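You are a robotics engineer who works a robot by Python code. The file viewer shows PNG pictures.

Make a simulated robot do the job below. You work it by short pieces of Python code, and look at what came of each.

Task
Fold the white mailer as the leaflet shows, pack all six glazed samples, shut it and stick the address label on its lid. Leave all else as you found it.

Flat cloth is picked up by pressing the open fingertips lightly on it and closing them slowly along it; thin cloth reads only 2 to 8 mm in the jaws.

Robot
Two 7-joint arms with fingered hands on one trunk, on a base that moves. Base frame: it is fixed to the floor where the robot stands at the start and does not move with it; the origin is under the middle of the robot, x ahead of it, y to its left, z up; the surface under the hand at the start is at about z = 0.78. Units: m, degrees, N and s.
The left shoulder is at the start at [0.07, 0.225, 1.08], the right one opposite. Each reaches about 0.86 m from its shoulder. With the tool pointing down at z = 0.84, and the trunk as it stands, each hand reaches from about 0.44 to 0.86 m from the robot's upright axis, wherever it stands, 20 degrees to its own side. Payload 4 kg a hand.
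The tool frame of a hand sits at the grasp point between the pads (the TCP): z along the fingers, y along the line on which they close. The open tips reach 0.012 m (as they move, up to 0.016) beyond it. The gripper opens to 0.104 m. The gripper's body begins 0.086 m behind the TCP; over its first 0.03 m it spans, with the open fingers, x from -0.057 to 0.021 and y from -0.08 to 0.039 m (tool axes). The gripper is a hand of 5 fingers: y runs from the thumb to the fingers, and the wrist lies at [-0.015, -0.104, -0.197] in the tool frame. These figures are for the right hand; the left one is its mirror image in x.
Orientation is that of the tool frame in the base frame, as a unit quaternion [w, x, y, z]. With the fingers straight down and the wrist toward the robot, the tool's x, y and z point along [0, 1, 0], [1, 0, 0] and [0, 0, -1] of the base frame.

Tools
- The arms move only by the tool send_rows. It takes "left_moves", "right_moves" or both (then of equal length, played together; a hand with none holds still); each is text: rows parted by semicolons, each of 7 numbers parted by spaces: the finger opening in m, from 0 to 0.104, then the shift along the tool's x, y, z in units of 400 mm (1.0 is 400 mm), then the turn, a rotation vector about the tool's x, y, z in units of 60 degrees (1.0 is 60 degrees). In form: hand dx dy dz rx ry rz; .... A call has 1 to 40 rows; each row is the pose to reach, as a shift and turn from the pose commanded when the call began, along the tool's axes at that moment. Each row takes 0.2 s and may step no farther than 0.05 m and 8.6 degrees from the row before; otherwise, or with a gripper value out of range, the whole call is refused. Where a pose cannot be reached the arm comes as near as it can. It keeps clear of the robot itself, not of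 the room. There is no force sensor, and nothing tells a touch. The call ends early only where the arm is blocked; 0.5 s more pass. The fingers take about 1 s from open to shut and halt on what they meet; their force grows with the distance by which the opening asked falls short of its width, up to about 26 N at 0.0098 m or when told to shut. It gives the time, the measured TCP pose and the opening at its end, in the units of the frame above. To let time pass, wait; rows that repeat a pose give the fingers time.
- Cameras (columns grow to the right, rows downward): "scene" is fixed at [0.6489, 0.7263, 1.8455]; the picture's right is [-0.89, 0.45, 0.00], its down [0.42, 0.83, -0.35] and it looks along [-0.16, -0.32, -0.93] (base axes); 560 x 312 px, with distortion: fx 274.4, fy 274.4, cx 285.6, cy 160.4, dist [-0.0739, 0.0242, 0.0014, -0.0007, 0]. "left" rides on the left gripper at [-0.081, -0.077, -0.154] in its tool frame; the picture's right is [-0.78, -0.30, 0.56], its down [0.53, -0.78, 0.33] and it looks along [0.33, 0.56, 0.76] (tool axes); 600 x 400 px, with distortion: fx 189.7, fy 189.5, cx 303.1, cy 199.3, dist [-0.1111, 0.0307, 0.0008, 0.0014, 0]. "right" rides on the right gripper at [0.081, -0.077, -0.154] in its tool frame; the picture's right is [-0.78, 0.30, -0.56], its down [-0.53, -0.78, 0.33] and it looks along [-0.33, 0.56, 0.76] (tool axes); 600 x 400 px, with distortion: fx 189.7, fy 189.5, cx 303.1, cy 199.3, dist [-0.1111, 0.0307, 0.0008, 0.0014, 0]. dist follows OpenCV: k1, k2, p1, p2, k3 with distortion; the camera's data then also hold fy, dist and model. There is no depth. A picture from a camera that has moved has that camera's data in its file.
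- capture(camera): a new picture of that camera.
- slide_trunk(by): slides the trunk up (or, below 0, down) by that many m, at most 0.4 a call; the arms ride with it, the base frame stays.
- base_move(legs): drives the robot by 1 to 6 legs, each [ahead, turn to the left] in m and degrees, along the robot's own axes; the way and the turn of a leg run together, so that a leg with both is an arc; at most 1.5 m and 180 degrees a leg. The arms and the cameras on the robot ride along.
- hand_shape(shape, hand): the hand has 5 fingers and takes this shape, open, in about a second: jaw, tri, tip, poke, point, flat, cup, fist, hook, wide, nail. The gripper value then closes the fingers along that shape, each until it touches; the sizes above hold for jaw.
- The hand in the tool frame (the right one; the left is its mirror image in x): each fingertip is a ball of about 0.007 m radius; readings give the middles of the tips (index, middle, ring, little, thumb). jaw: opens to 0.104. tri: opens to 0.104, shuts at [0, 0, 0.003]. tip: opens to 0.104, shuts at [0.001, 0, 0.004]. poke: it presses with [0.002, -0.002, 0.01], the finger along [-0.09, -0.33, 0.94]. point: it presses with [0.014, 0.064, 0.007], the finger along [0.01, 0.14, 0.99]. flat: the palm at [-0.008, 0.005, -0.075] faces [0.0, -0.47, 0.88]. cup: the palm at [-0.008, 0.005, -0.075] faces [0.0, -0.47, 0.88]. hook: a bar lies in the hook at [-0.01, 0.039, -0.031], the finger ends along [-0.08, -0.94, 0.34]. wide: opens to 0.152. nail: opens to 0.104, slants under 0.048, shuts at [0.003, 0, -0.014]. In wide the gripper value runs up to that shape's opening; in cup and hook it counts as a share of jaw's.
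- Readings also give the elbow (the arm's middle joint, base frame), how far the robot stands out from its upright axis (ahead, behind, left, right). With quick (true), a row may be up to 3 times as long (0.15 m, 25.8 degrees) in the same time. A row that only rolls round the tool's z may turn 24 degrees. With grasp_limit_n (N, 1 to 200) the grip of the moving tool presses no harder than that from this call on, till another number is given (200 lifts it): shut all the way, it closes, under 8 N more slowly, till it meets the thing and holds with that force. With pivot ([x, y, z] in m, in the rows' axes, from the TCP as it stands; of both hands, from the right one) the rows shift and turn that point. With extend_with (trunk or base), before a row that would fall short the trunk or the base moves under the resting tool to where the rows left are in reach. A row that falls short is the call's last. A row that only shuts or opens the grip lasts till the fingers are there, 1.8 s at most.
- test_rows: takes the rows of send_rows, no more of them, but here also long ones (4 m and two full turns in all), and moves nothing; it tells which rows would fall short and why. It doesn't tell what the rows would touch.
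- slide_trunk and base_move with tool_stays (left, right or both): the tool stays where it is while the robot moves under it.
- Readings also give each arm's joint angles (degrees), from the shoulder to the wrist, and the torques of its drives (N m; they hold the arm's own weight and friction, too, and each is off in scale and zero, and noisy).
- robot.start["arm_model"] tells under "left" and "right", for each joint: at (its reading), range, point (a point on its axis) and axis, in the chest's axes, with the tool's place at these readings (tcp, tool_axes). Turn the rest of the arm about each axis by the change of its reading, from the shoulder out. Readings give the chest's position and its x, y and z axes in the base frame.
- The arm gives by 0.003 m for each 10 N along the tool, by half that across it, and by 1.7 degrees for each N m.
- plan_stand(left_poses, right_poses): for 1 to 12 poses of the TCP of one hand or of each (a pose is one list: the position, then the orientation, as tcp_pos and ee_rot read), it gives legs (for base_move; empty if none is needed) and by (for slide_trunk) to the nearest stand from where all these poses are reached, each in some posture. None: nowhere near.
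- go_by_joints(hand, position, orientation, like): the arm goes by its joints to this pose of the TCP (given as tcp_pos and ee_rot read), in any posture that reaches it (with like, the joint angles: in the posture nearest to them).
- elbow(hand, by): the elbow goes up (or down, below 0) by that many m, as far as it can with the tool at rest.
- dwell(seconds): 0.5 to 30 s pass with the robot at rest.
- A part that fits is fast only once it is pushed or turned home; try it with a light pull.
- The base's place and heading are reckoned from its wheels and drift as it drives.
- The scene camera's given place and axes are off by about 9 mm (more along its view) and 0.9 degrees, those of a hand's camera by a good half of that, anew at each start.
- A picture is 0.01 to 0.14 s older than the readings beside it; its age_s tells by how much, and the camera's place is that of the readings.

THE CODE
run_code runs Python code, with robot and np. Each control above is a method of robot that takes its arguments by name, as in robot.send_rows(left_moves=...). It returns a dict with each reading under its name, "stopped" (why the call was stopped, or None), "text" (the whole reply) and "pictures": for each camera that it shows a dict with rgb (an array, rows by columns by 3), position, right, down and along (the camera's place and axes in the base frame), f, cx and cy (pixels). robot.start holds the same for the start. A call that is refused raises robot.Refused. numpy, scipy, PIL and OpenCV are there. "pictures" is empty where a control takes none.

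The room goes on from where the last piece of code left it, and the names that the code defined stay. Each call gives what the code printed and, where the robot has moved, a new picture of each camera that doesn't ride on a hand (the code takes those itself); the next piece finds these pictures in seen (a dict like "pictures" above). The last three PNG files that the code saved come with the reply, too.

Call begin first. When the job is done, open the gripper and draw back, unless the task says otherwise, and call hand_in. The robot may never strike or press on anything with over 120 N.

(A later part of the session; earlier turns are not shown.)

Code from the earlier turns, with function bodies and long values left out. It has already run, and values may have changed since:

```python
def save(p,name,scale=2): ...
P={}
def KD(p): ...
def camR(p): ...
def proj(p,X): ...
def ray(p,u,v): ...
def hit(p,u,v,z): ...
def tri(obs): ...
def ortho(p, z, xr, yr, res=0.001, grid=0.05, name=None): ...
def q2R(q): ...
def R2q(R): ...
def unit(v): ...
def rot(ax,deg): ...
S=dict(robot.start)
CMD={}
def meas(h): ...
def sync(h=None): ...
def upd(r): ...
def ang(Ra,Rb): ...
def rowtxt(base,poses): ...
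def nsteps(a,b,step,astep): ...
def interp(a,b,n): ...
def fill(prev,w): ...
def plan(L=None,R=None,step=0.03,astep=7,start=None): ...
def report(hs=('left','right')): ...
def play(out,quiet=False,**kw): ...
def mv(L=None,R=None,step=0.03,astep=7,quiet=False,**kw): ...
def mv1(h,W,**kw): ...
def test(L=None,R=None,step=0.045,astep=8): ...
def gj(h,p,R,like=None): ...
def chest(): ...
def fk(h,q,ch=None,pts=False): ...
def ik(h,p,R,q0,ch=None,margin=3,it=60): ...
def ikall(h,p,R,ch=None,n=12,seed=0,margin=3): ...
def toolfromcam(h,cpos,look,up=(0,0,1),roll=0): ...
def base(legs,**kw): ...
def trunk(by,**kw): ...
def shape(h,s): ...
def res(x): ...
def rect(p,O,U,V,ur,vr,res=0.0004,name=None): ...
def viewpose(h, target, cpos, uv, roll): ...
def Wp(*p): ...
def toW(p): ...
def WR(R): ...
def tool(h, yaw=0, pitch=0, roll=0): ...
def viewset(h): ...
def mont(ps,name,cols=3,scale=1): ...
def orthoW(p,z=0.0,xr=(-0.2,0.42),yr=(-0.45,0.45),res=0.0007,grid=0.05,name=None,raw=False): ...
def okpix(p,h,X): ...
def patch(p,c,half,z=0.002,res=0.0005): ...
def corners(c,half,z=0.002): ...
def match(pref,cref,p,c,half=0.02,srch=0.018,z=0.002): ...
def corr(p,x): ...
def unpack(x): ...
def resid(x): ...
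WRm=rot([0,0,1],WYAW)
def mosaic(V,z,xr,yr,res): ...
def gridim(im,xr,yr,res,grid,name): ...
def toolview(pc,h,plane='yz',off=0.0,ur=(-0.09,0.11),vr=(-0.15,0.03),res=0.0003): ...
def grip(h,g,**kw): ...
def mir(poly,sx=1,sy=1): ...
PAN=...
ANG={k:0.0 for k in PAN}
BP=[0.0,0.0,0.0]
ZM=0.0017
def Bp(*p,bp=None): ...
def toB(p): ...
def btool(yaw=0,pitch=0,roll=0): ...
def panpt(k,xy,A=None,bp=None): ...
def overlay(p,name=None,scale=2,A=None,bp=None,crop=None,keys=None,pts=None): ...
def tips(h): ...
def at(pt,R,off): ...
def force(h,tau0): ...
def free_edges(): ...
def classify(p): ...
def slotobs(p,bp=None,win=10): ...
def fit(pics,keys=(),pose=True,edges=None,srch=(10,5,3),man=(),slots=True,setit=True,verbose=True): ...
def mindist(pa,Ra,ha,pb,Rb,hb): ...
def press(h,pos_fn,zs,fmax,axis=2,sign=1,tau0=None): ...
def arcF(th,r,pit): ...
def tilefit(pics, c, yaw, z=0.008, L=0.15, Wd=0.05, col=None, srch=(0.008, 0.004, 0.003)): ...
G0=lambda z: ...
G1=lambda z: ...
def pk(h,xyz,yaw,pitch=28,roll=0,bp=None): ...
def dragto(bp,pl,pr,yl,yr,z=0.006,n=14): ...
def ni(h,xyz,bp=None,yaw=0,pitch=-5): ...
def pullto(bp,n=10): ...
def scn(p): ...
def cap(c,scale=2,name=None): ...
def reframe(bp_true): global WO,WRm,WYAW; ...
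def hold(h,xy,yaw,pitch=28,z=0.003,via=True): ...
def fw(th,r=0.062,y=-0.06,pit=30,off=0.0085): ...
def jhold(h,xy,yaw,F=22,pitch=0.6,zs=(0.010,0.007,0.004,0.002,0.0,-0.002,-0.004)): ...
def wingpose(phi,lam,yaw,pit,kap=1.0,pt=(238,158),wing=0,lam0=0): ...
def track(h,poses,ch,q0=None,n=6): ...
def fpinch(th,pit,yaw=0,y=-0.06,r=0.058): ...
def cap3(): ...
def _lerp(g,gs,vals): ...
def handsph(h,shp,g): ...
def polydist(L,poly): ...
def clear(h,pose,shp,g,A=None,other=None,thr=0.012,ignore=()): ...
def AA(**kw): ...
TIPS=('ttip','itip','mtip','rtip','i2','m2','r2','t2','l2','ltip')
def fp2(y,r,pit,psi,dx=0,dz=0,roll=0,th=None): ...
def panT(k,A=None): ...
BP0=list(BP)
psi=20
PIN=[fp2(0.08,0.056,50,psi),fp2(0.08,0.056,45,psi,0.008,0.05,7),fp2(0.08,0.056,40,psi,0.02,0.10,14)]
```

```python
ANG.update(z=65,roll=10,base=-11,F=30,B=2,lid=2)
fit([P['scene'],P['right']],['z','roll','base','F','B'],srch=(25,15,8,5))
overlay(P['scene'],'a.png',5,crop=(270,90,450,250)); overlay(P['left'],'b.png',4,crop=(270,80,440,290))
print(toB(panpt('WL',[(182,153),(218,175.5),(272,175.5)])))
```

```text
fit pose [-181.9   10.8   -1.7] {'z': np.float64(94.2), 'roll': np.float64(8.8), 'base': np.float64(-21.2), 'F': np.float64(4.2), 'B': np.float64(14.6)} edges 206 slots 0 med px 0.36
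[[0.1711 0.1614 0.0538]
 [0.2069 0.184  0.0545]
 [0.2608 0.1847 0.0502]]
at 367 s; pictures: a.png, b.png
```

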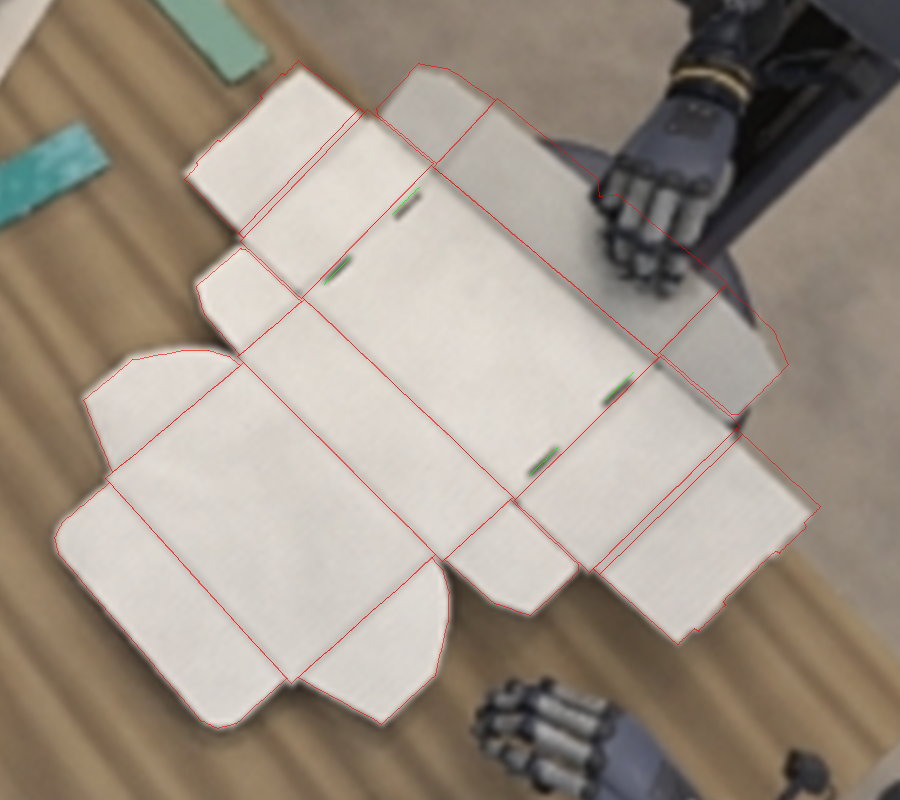

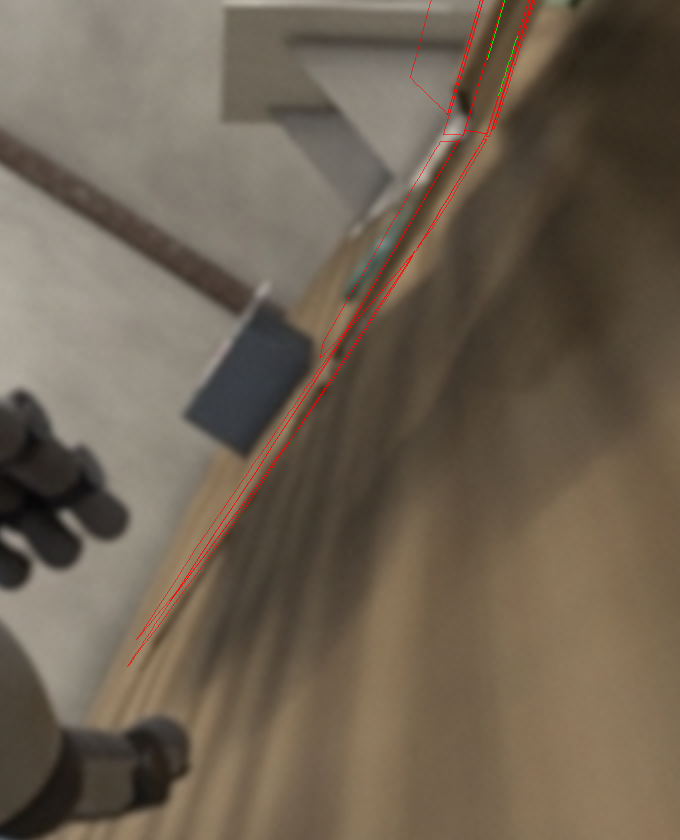

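```python
pw=panpt('WL',[(234,153)])[0]-[0,0,0.003]; RL=tool(None,-80+BP0[2],44)
pre=pw+WRm@np.array([-0.008,0.06,0.006])
print(clear('left',(pre,RL),'jaw',0.05),clear('left',(pw,RL),'jaw',0.05),clear('left',(pw,RL),'jaw',0.008))
mv(L=[(pre,RL),(pw,RL)],step=0.012)
grip('left',0.006); print(S['left_finger_gap'],S['left_fingertips'])
cap3(); save(P['left'],'a.png'); save(P['right'],'b.png')
```

```text
[] [] ['itip-WL -5']
left p [0.35   0.7951 0.8357] err mm [-26.1  60.5   8.9] deg 3.4 gap 0.0499 q [55.7, 19.2, -108.9, 1.9, 18.6, 92.2, 52.7] elb [0.0589, 0.8323, 1.0654]
0.0052 [[-0.0057, 0.0091, 0.0048], [0.0109, 0.0096, 0.0036], [0.027, 0.0099, 0.0005], [0.0431, 0.0123, -0.0119], [-0.0004, -0.0093, 0.0028]]
at 370 s; pictures: scene, a.png, b.png
```

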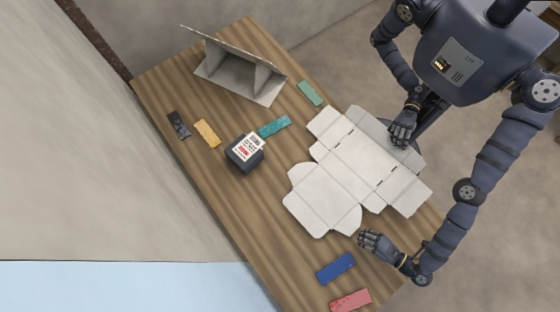

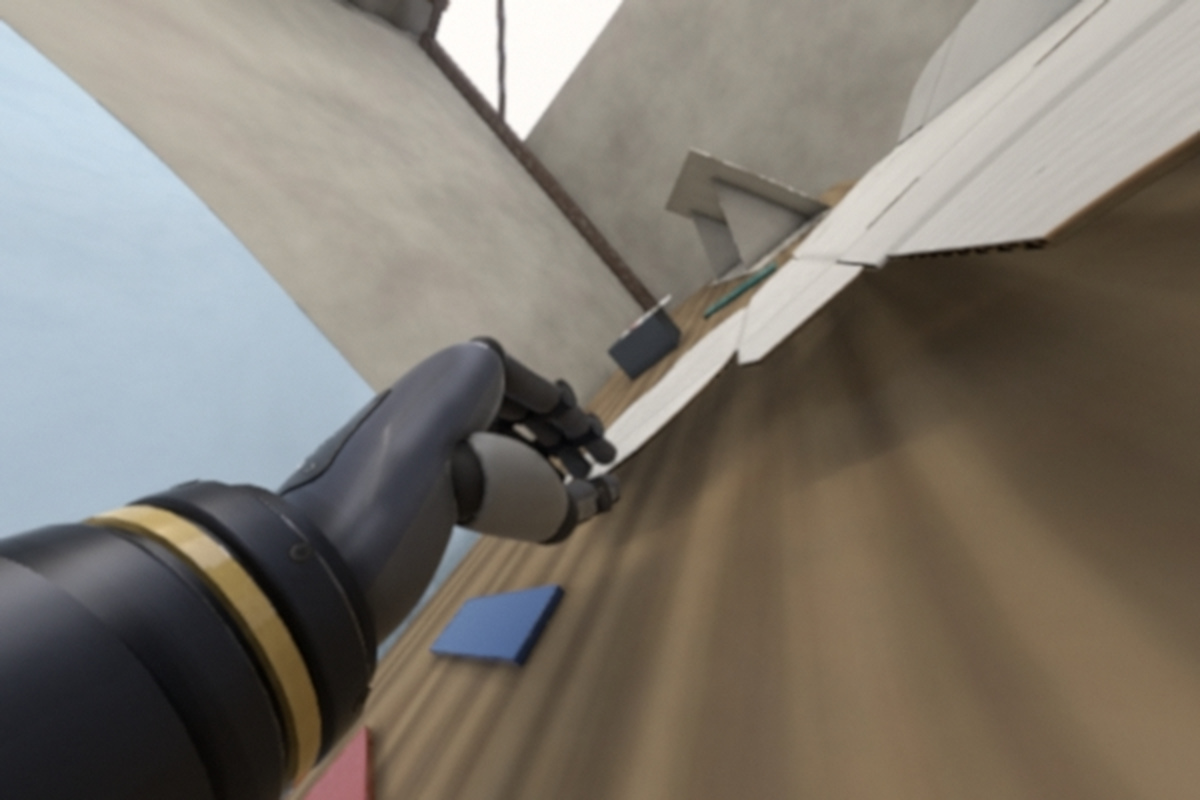

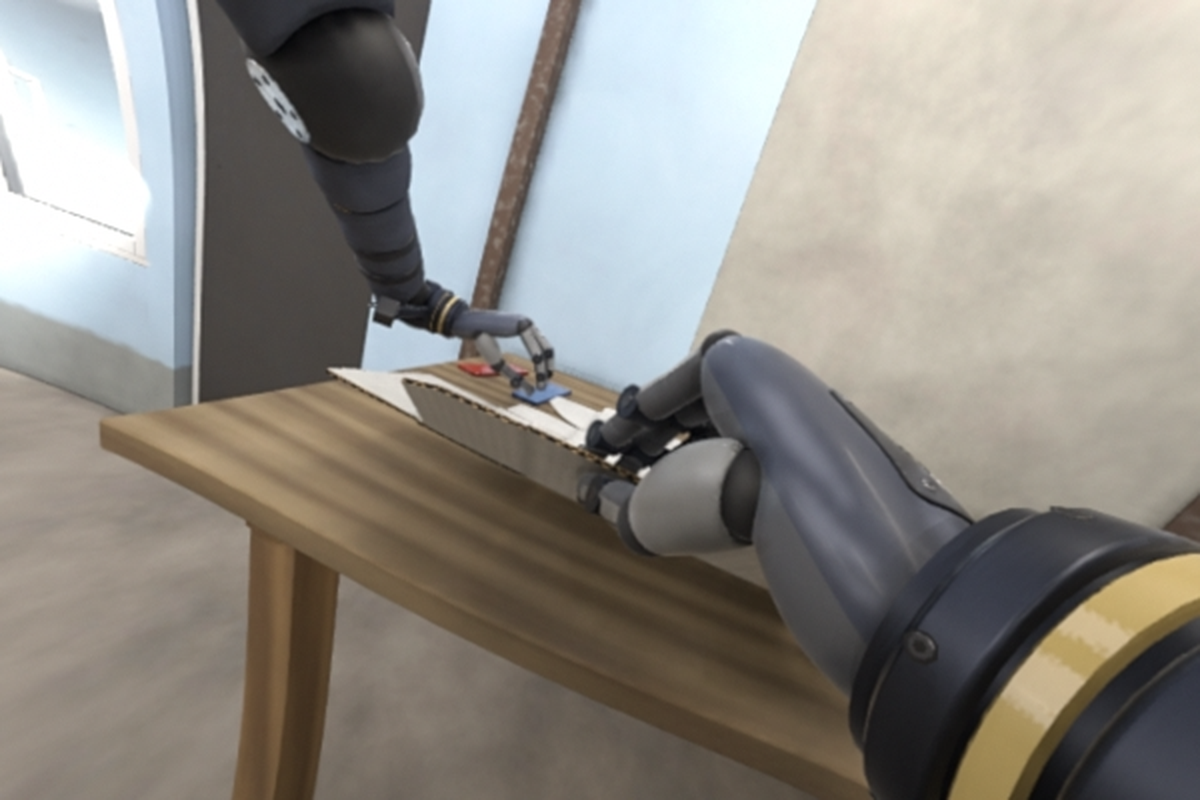

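```python
sync('left'); print(S['text'][:600])
def play(out,quiet=False,tol=0.025,**kw):
    n=len(next(iter(out.values()))); i=0
    while i<n:
        j=min(n,i+40)
        while any(max(ang(CMD[h][1],q[1]) for q in out[h][i:j])>150 for h in out): j-=1
        r=upd(robot.send_rows(**{h+'_moves':rowtxt(CMD[h],out[h][i:j]) for h in out},**kw))
        for h in out: CMD[h]=list(out[h][j-1])
        short=[l for l in r['text'].split('\n') if 'short' in l or 'reach' in l]
        bad=[h for h in out if np.linalg.norm(meas(h)[0]-CMD[h][0])>tol or ang(meas(h)[1],CMD[h][1])>6]
        if r['stopped'] or bad or short:
            print('STOPPED',r['stopped'],short,bad); report(out.keys())
            for h in out: sync(h)
            return False
        i=j
    if not quiet: report(out.keys())
    return True
fit([cap('left',0),P['scene']],['z','roll','base','F','B','lid'],srch=(12,8,5,3)); overlay(P['left'],'a.png')
print(toB(panpt('WL',[(182,153),(218,175.5),(272,175.5)])))
cp,cR=chest()
for cz in [1.25,1.2,1.16]:
  for yaw in [-80,-70,-60]:
    pw=panpt('WL',[(222,152)])[0]; RL=tool(None,yaw,44)
    q,e=ik('left',pw,RL,S['left_joint angles'][:3]+[40]+S['left_joint angles'][4:],(np.r_[cp[:2],cz],cR)); print(cz,yaw,q.round(),round(e,4),clear('left',(pw,RL),'jaw',0.03))
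```

```text
taken
fit pose [-174.    14.5   -0.1] {'z': np.float64(96.3), 'roll': np.float64(8.9), 'base': np.float64(-25.4), 'F': np.float64(-37.1), 'B': np.float64(33.1), 'lid': np.float64(-14.8)} edges 257 slots 0 med px 0.46
[[0.1663 0.1603 0.0634]
 [0.202  0.1832 0.0625]
 [0.2556 0.1842 0.0559]]
1.25 -80 [  61.   27. -110.   30.   18.   75.   52.] 0.0001 ['itip-WL 7']
1.25 -70 [  61.   36. -107.   49.   23.   57.   46.] 0.0 ['itip-WL 7']
1.25 -60 [  58.   42. -102.   62.   29.   43.   38.] 0.0 ['itip-WL 8']
1.2 -80 [  68.   36. -111.   47.   17.   67.   54.] 0.0002 ['itip-WL 7']
1.2 -70 [  67.   43. -108.   61.   22.   51.   49.] 0.0001 ['itip-WL 7']
1.2 -60 [  64.   48. -103.   72.   29.   38.   40.] 0.0 ['itip-WL 8']
1.16 -80 [  74.   40. -112.   56.   16.   63.   56.] 0.0001 ['itip-WL 7']
1.16 -70 [  72.   46. -109.   68.   21.   48.   52.] 0.0 ['itip-WL 7']
1.16 -60 [  69.   51. -104.   79.   28.   34.   44.] 0.0001 ['itip-WL 8']
at 370 s; pictures: a.png
```

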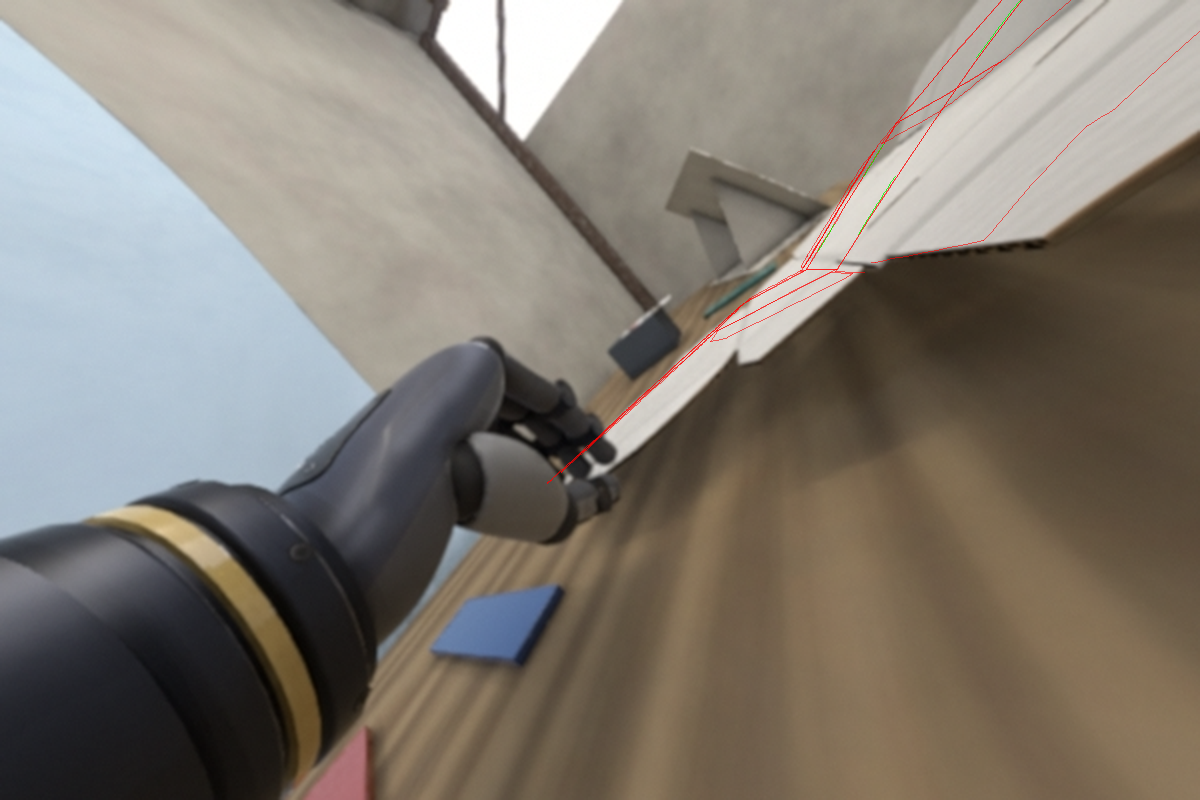

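```python
ANG.update(z=65,roll=6,base=-14,F=30,B=5,lid=3); BP[:]=[-0.185,0.012,-0.5]
pl_=P['left']; cap('scene',0)
man=[(pl_,'IL',(71.5,276),(1047/2,238/2)),(pl_,'BL',(134,190.5),(760/2,361/2)),(pl_,'OL',(78,196.5),(875/2,266/2)),(pl_,'WL',(272,175.5),(600/2,478/2)),(pl_,'base',(40.5,114.5),(893/2,204/2))]
fit([P['scene']],['z','roll','base','B','lid','OL'],srch=(20,12,8,5,3),man=man,edges=['IL','IR','WL','WR','T','BL','BR']); overlay(P['left'],'a.png'); overlay(P['scene'],'b.png',5,crop=(270,90,450,250))
print(toB(panpt('WL',[(182,153),(218,175.5),(272,175.5)])), tips('left'))
```

```text
fit pose [-187.6   17.9    0.8] {'z': np.float64(71.4), 'roll': np.float64(5.9), 'base': np.float64(-11.7), 'B': np.float64(3.6), 'lid': np.float64(3.7), 'OL': np.float64(0.4)} edges 131 slots 0 med px 0.23
[[0.178  0.1567 0.0448]
 [0.2138 0.1794 0.0443]
 [0.2677 0.1798 0.0402]] [[221.4062 197.1771  58.0575]
 [237.5713 200.5073  60.2599]
 [252.9181 205.1843  63.6526]
 [266.9216 214.6808  75.1612]
 [224.7626 212.5754  46.9995]]
at 370 s; pictures: a.png, b.png
```

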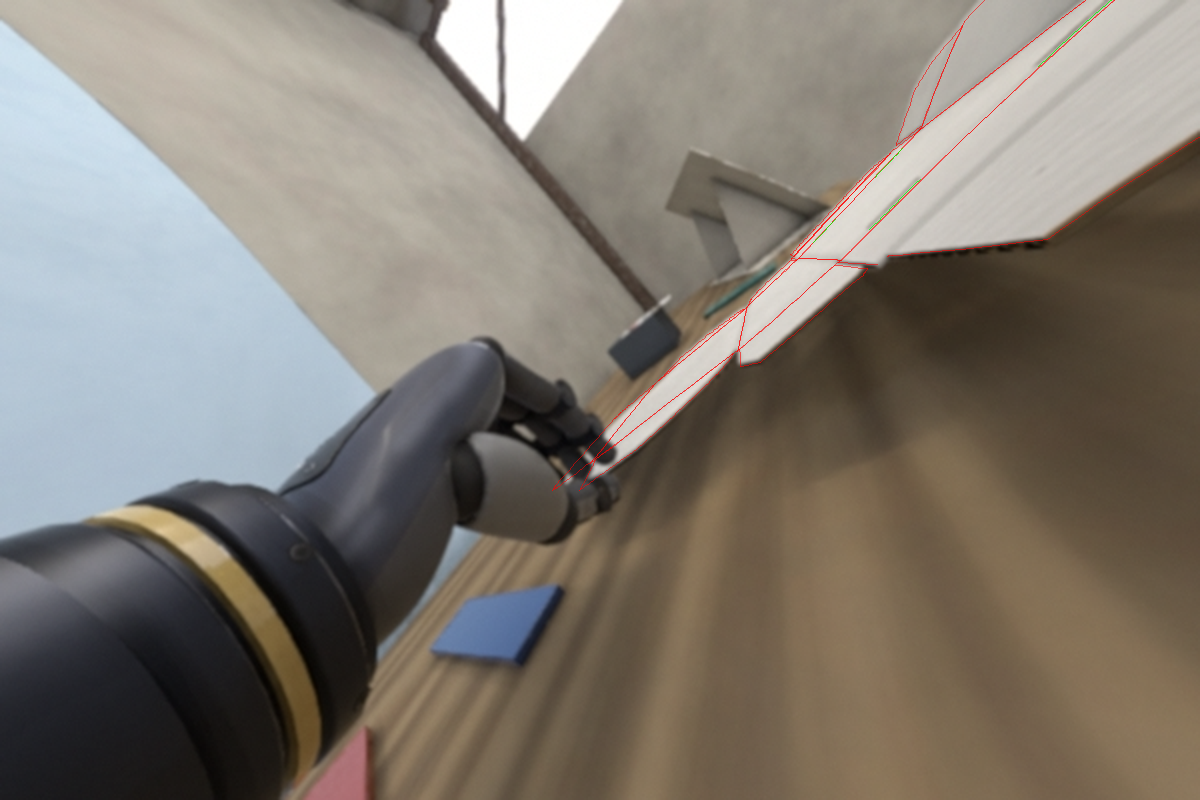

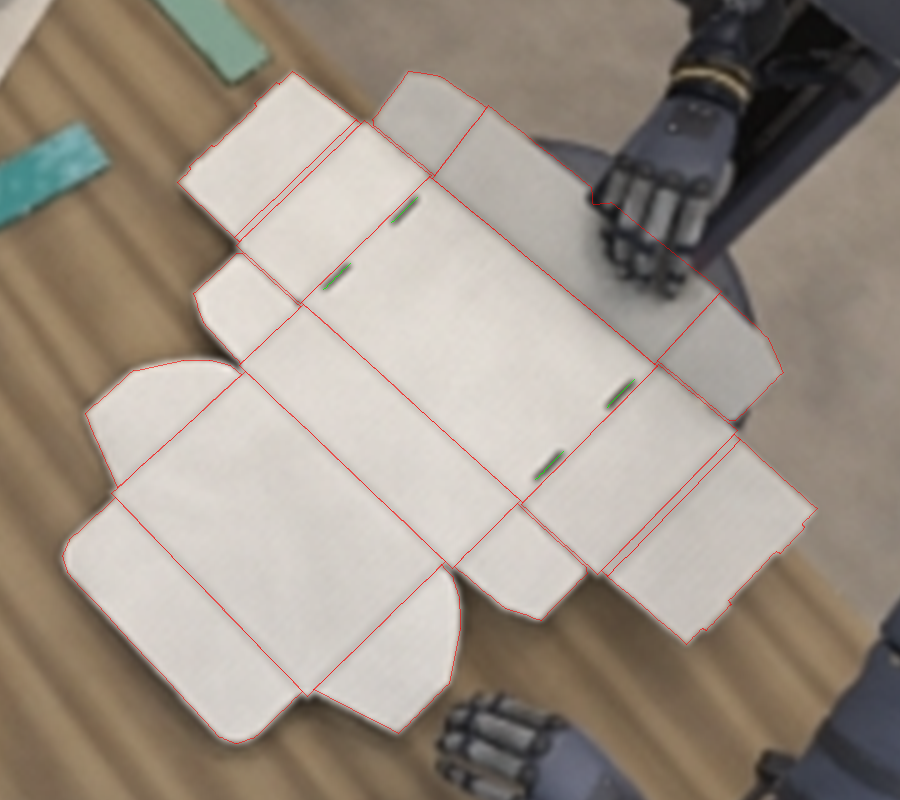

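```python
mv(L=[(CMD['left'][0]+WRm@np.array([-0.03,0.02,0.0]),None,0.045)],step=0.015)
pw=panpt('WL',[(224,152)])[0]; RL=tool(None,-66,44)
pre=pw+WRm@np.array([-0.012,0.06,0.004])
gj('left',pre,RL,like=S['left_joint angles'])
print(clear('left',(pre,RL),'jaw',0.045),clear('left',(pw,RL),'jaw',0.045),clear('left',(pw,RL),'jaw',0.008))
test(L=[(pw,RL)])
if mv(L=[(pw,RL)],step=0.012):
    grip('left',0.0,grasp_limit_n=4); upd(robot.dwell(seconds=0.8)); print(S['left_finger_gap'],S['left_fingertips'])
cap3(); overlay(P['left'],'a.png'); overlay(P['scene'],'b.png',5,crop=(270,90,450,250))
```

```text
left p [0.3161 0.8056 0.8359] err mm [-0.9 -0.4  0.4] deg 0.2 gap 0.0441 q [58.2, 36.8, -105.1, 34.3, 13.4, 78.1, 47.1] elb [0.0133, 0.9173, 1.1011]
left p [0.3326 0.797  0.826 ] err mm [ 0.1 -0.4  0.5] deg 0.3 gap 0.044 q [57.6, 42.1, -105.3, 48.8, 23.1, 60.3, 44.5] elb [-0.0105, 0.9385, 1.1077]
[] ['t2-WL 11', 'cam-IL 9'] ['t2-WL -5', 'cam-IL 9']
2 rows: every row is in reach
left fingertips at the last pose, as now bent (base frame): [[0.368, 0.719, 0.839], [0.381, 0.73, 0.839], [0.393, 0.741, 0.842], [0.4, 0.756, 0.852], [0.346, 0.758, 0.798]]
left p [0.3584 0.7408 0.8214] err mm [ 0.3 -1.  -0.1] deg 0.3 gap 0.044 q [58.4, 37.5, -105.4, 51.4, 25.2, 53.5, 42.5] elb [0.0117, 0.9211, 1.0989]
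0.0087 [[-0.0059, 0.0111, 0.0043], [0.0109, 0.0109, 0.0031], [0.0288, 0.0078, 0.0016], [0.0429, 0.0087, -0.0124], [0.0002, -0.0115, 0.003]]
at 376 s; pictures: scene, a.png, b.png
```

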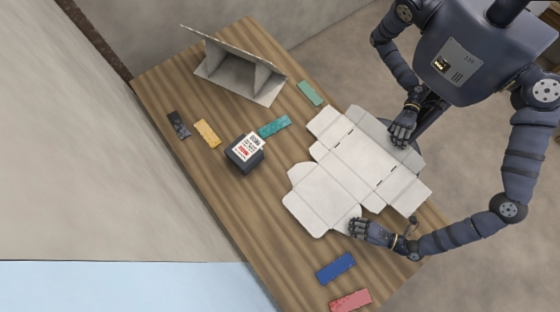

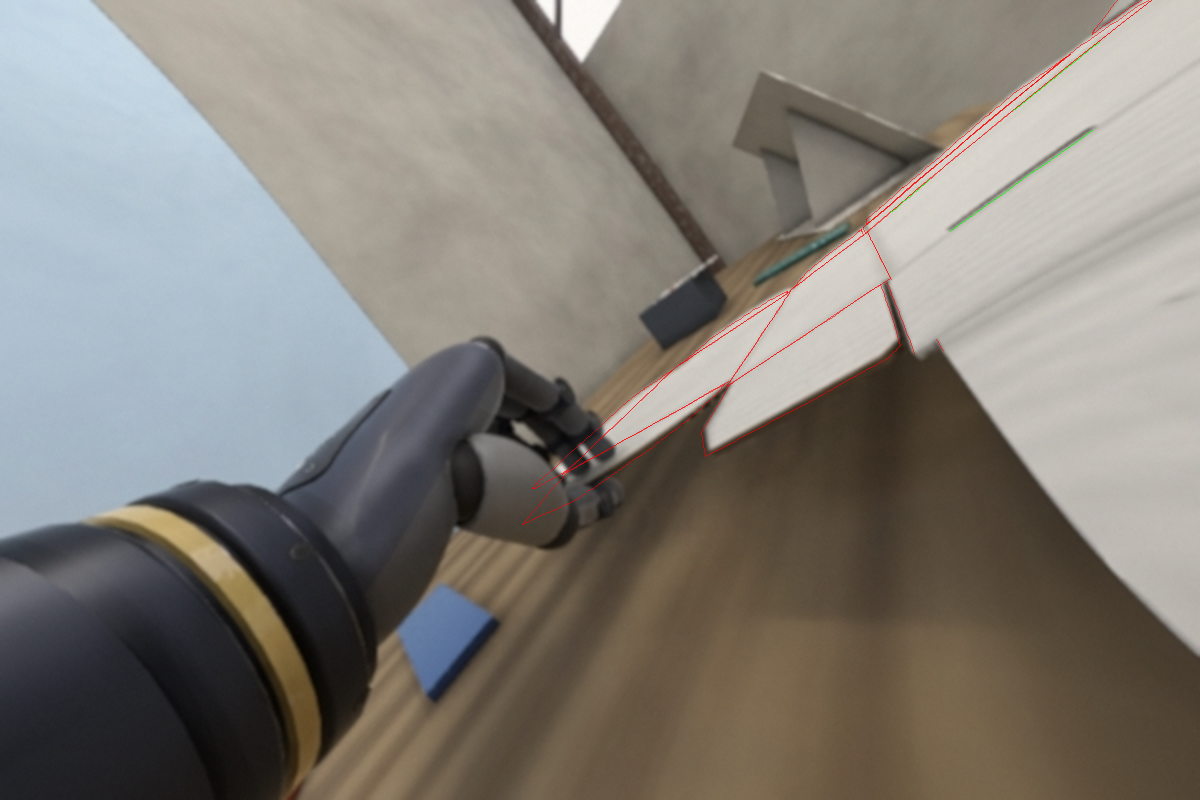

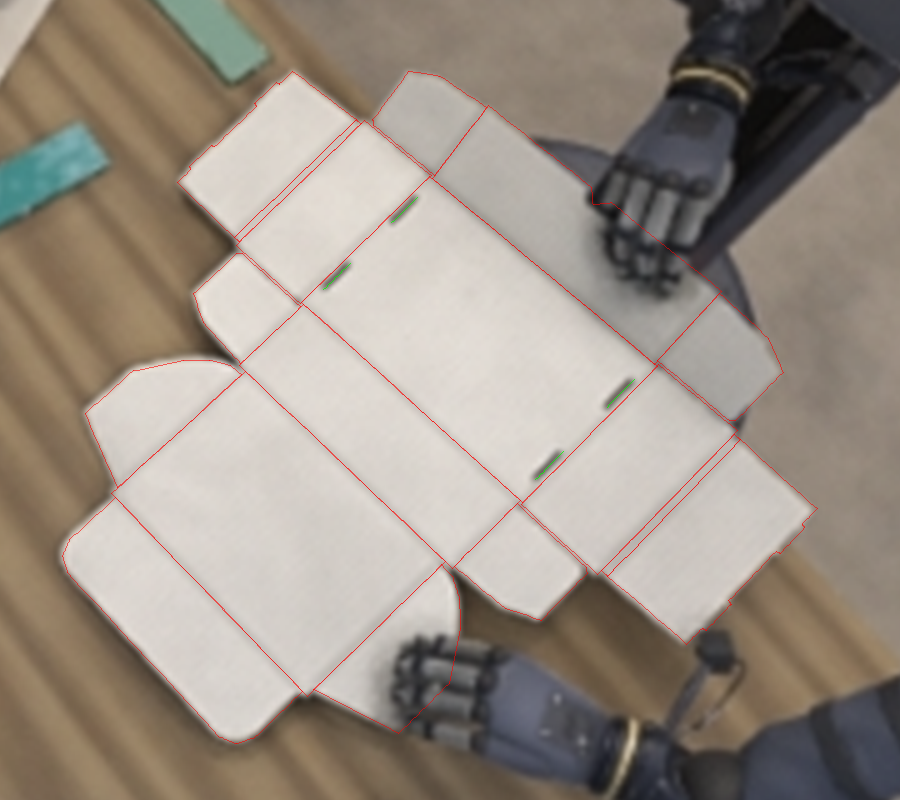

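```python
sh=WRm@np.array([0.007,0.010,0])
mv(R=[(PIN[1][0]+sh*0.5,PIN[1][1]),(PIN[0][0]+sh+[0,0,0.002],PIN[0][1])],step=0.01)
grip('right',0.04,grasp_limit_n=200)
BP[:]=[BP0[0]+0.007,BP0[1]+0.010,BP0[2]]; ANG.update(z=0,roll=0,base=3,B=7,lid=3,F=22,OL=0)
mv(R=[fp2(0.08,0.105,48,psi,dz=0.005),(Bp(-0.15,0.03,0.10),btool(5,30))],step=0.02)
fit(cap3(),['base','B','lid','F','roll','z'],srch=(15,8,5,3)); overlay(P['right'],'a.png'); overlay(P['left'],'b.png')
```

```text
right p [0.0375 0.5877 0.8044] err mm [-0.2 -0.7  1.4] deg 0.2 gap 0.0002 q [-15.0, 17.2, -73.9, 96.7, -107.1, -56.5, 112.0] elb [-0.1388, 0.1532, 0.9379]
right p [0.0292 0.5353 0.8796] err mm [-0.2  0.5 -0.4] deg 0.3 gap 0.04 q [-32.4, 12.5, -65.8, 124.6, -82.1, -60.7, 64.9] elb [-0.2327, 0.1606, 0.9679]
fit pose [-191.    21.     0.9] {'base': np.float64(2.0), 'B': np.float64(-2.8), 'lid': np.float64(2.7), 'F': np.float64(22.8), 'roll': np.float64(3.7), 'z': np.float64(17.7)} edges 321 slots 0 med px 0.66
at 382 s; pictures: scene, a.png, b.png
```

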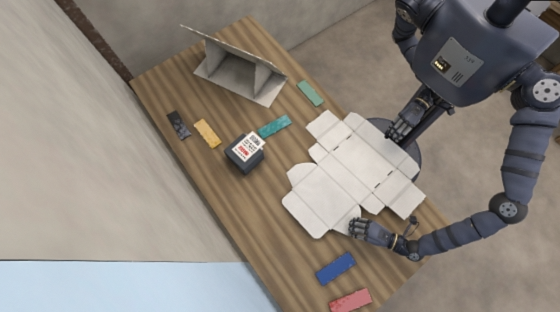

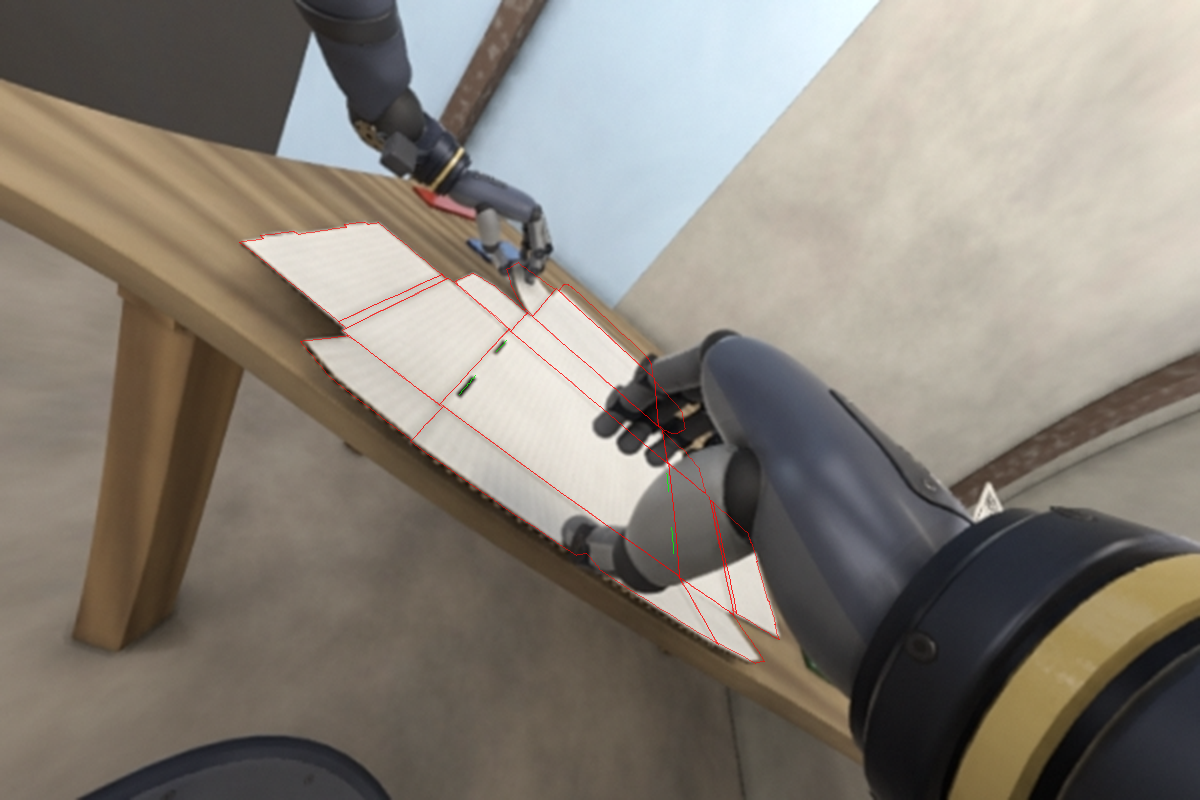

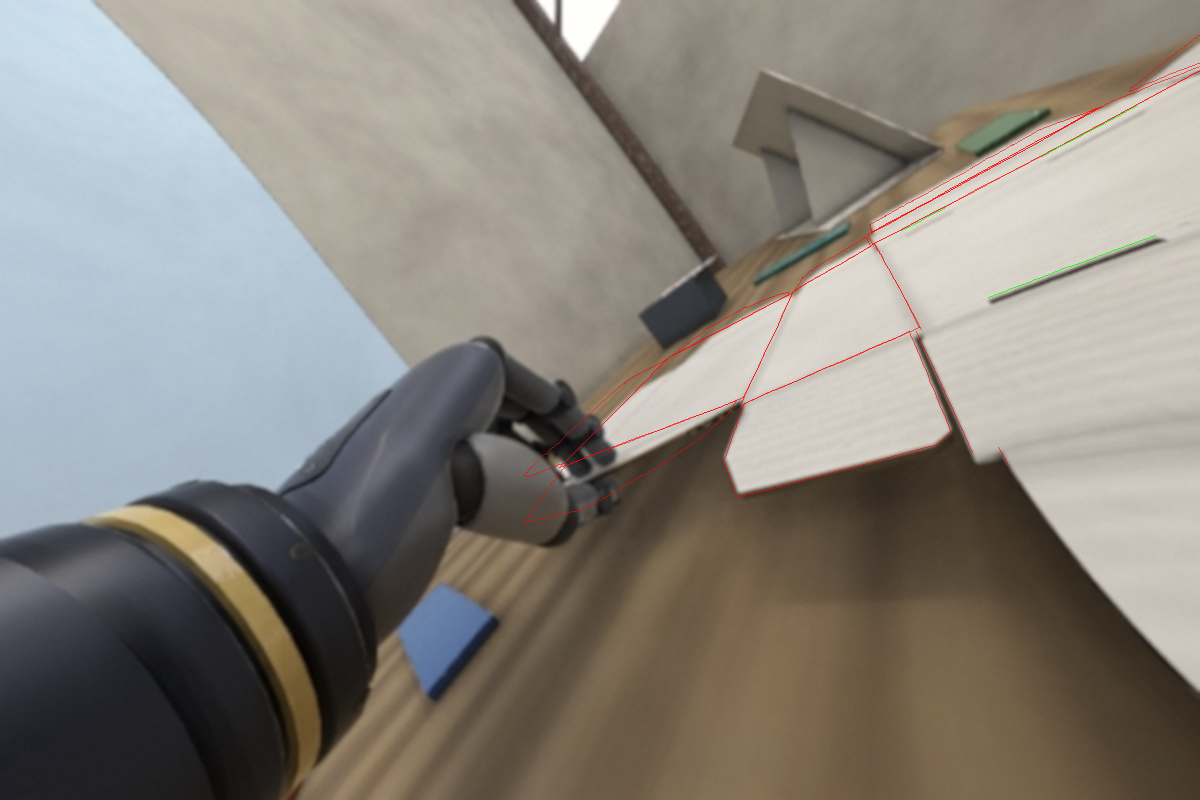

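```python
grip('right',0.08)
mv(R=[(Bp(-0.08,-0.01,0.10),btool(5,15)),(Bp(-0.012,-0.01,0.06),btool(0,0.6)),(Bp(-0.012,-0.01,0.035),)],step=0.02)
tauR=np.array(S['right_joint torques'])
mv(R=[(Bp(-0.012,-0.01,0.014),)],step=0.006,quiet=True)
press('right',lambda z:Bp(-0.012,-0.01,z),[0.008,0.004,0.001,-0.002],20,tau0=tauR)
ANG.update(z=0,roll=0,base=0,B=9,lid=4,WL=8)
fit(cap3(),['B','lid','F','WL'],srch=(12,8,5,3)); overlay(P['right'],'a.png'); overlay(P['left'],'b.png')
Rw,tw=panT('WL'); print('left tcp in wing',((toB(CMD['left'][0])-[0,0,ZM]-tw)@Rw*1000).round(1))
```

```text
STOPPED None ["right hand out of reach, approached as far as the arm can: row 3 (row 3: the arm would meet the robot's body; short by 0.008 m and 1.0 degrees)"] ['right']
right p [0.0776 0.5169 0.8794] err mm [-92.4  -9.3  64.4] deg 20.1 gap 0.0801 q [-28.1, 9.8, -56.5, 132.1, -57.6, -64.5, 45.4] elb [-0.2129, 0.1784, 0.9575]
  right 0.008 err [-11.6   6.   19.4] F [-26.6  -3.8  39.8] [0.0055, 0.0476, 0.0046] [-0.0021, -0.0518, 0.002]
fit pose [-187.7   21.1    1.3] {'B': np.float64(17.2), 'lid': np.float64(-7.4), 'F': np.float64(18.5), 'WL': np.float64(14.8)} edges 218 slots 0 med px 0.59
left tcp in wing [226.5 150.8  -5.7]
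at 390 s; pictures: scene, a.png, b.png
```

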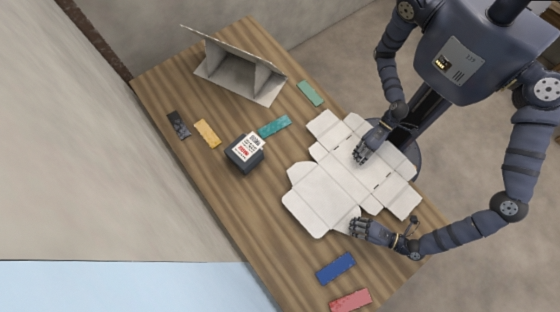

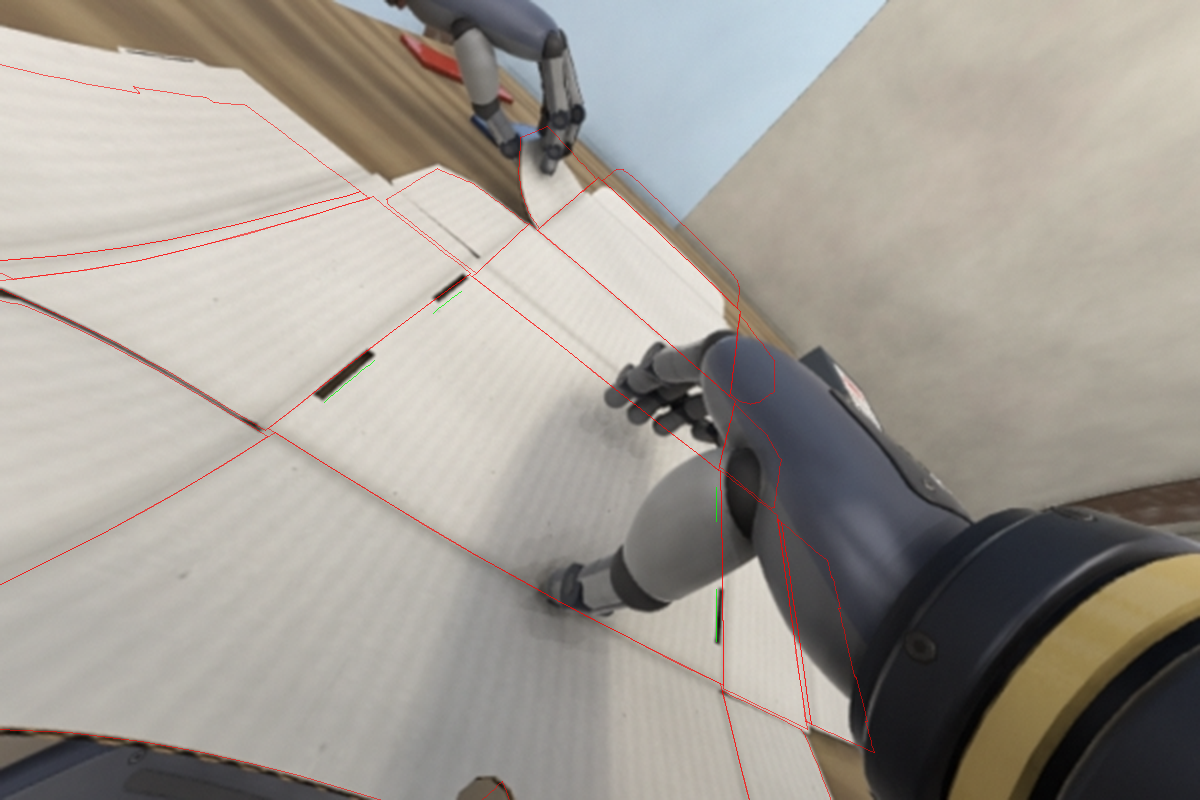

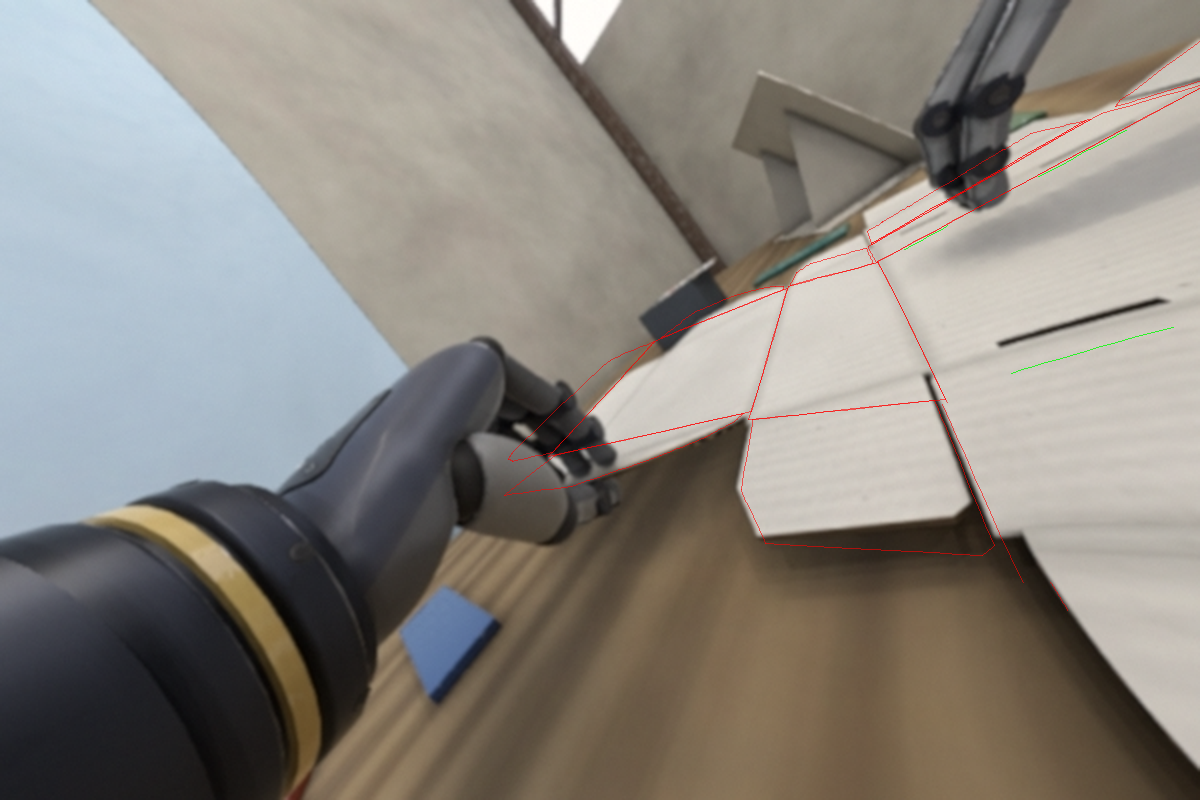

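```python
_play=play
class Stop(Exception): pass
def play(out,quiet=False,soft=False,**kw):
    ok=_play(out,quiet,**kw)
    if not ok and not soft: raise Stop('move stopped')
    return ok
mv(R=[(Bp(-0.012,-0.01,0.065),)],step=0.01)
gj('right',Bp(-0.012,-0.02,0.05),btool(0,0.6),like=[0,15,-40,110,-15,-70,40])
mv(R=[(Bp(-0.012,-0.02,0.035),)],step=0.01,quiet=True)
tauR=np.array(S['right_joint torques'])
mv(R=[(Bp(-0.012,-0.02,0.014),)],step=0.006,quiet=True)
press('right',lambda z:Bp(-0.012,-0.02,z),[0.008,0.004,0.001,-0.002],20,tau0=tauR)
ANG.update(z=0,roll=0,base=0,B=9,lid=2,WL=12,F=19)
fit(cap3(),['B','lid','F','WL'],srch=(12,8,5,3)); overlay(P['right'],'a.png'); overlay(P['left'],'b.png')
Rw,tw=panT('WL'); print('left tcp in wing',((toB(CMD['left'][0])-[0,0,ZM]-tw)@Rw*1000).round(1))
```

```text
right p [0.1731 0.527  0.8444] err mm [-0.3  0.1 -0.6] deg 0.1 gap 0.0779 q [-11.3, 11.4, -49.5, 122.3, -40.9, -64.2, 46.7] elb [-0.1155, 0.1919, 0.9252]
right p [0.1758 0.5176 0.8293] err mm [-0.1  0.3 -0.7] deg 0.3 gap 0.0778 q [0.6, 9.8, -48.8, 120.2, -20.3, -86.6, 44.5] elb [-0.0543, 0.2153, 0.9223]
  right 0.008 err [1.7 1.1 6.3] F [ 1.5 -1.2 13.4] [0.0055, 0.0476, 0.0046] [-0.0004, -0.0485, 0.0036]
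  right 0.004 err [1.6 0.9 9.8] F [-2.3 -1.5 21.8] [0.0054, 0.0428, 0.005] [-0.0004, -0.0485, 0.0036]
fit pose [-185.5   17.2    2.1] {'B': np.float64(8.5), 'lid': np.float64(-3.3), 'F': np.float64(26.8), 'WL': np.float64(24.9)} edges 286 slots 1 med px 0.34
left tcp in wing [224.3 157.3   2.5]
at 396 s; pictures: scene, a.png, b.png
```

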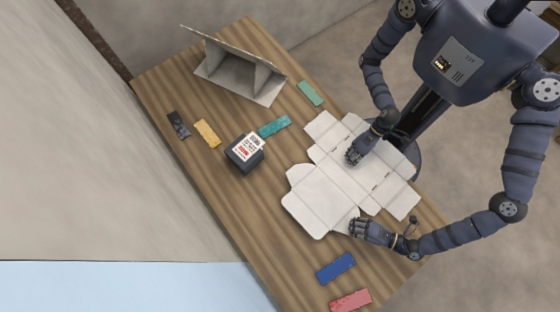

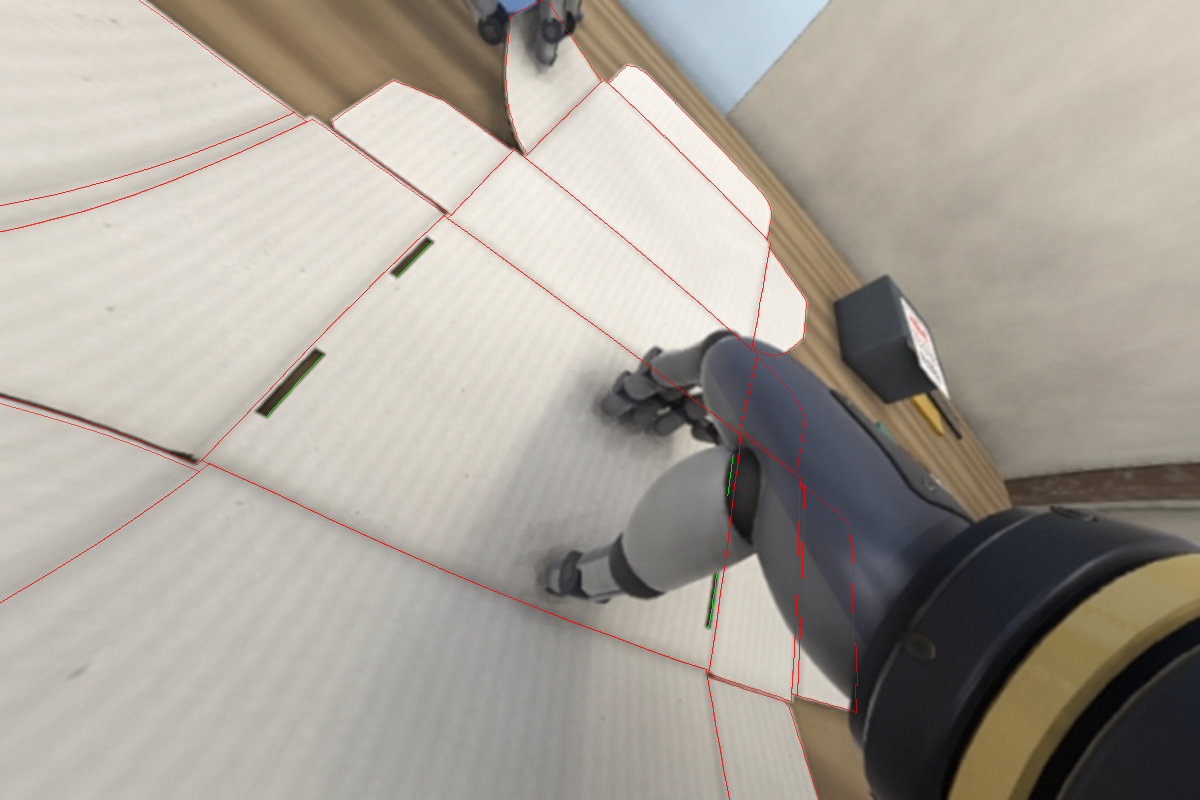

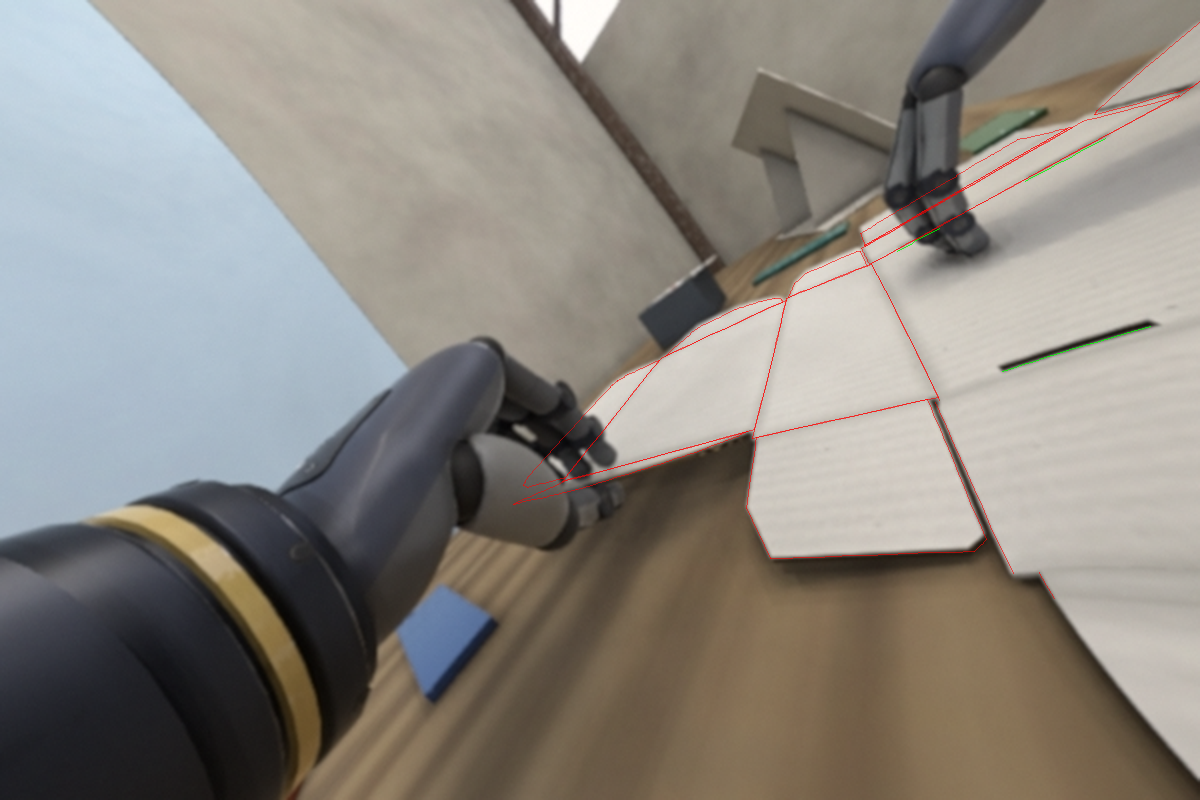

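```python
def bpath(ph):
    ps=np.interp(ph,[8,35],[-2,19]); yaw=np.interp(ph,[8,30,70],[-68,-72,-84]); kap=0.7
    A=AA(B=ph,lid=ps,WL=24); p,R=wingpose(ph,ph+ps,yaw,44,kap,pt=(224,156),wing=24,lam0=-4)
    return p,R,A
oth=(tuple(CMD['right'][:2]),'jaw',0.08)
for ph in [10,20,35,50,65,80,90,100]:
    p,R,A=bpath(ph); print(ph,toB(p),clear('left',(p,R),'jaw',0.014,A,oth,thr=0.02,ignore=TIPS),clear('right',oth[0],'jaw',0.08,A,thr=0.02,ignore=TIPS))
test(L=[bpath(ph)[:2] for ph in [10,20,35,50,65,80,90,100]])
```

```text
10 [0.2187 0.152  0.0452] ['t1-WL 7'] ['i1-base 15', 'i1-table 17']
20 [0.2028 0.152  0.0772] ['t1-WL 7'] ['i1-base 15', 'i1-table 17']
35 [0.1655 0.152  0.1143] ['t1-WL 6'] ['i1-base 15', 'i1-table 17']
50 [0.1334 0.152  0.1335] ['l1-WL 5'] ['i1-base 15', 'i1-table 17']
65 [0.0973 0.152  0.1437] ['l1-WL 3'] ['i1-base 15', 'i1-table 17']
80 [0.0599 0.152  0.1442] ['l1-WL 0'] ['i1-base 15', 'i1-table 17']
90 [0.0354 0.152  0.1392] ['l1-WL -1'] ['i1-base 15', 'i1-table 17']
100 [0.0121 0.152  0.13  ] ['l1-WL -1'] ['i1-base 15', 'i1-table 17']
14 rows: every row is in reach
left fingertips at the last pose, as now bent (base frame): [[0.155, 0.677, 0.906], [0.157, 0.679, 0.922], [0.156, 0.682, 0.939], [0.149, 0.691, 0.954], [0.165, 0.695, 0.907]]
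at 396 s; pictures: scene
```

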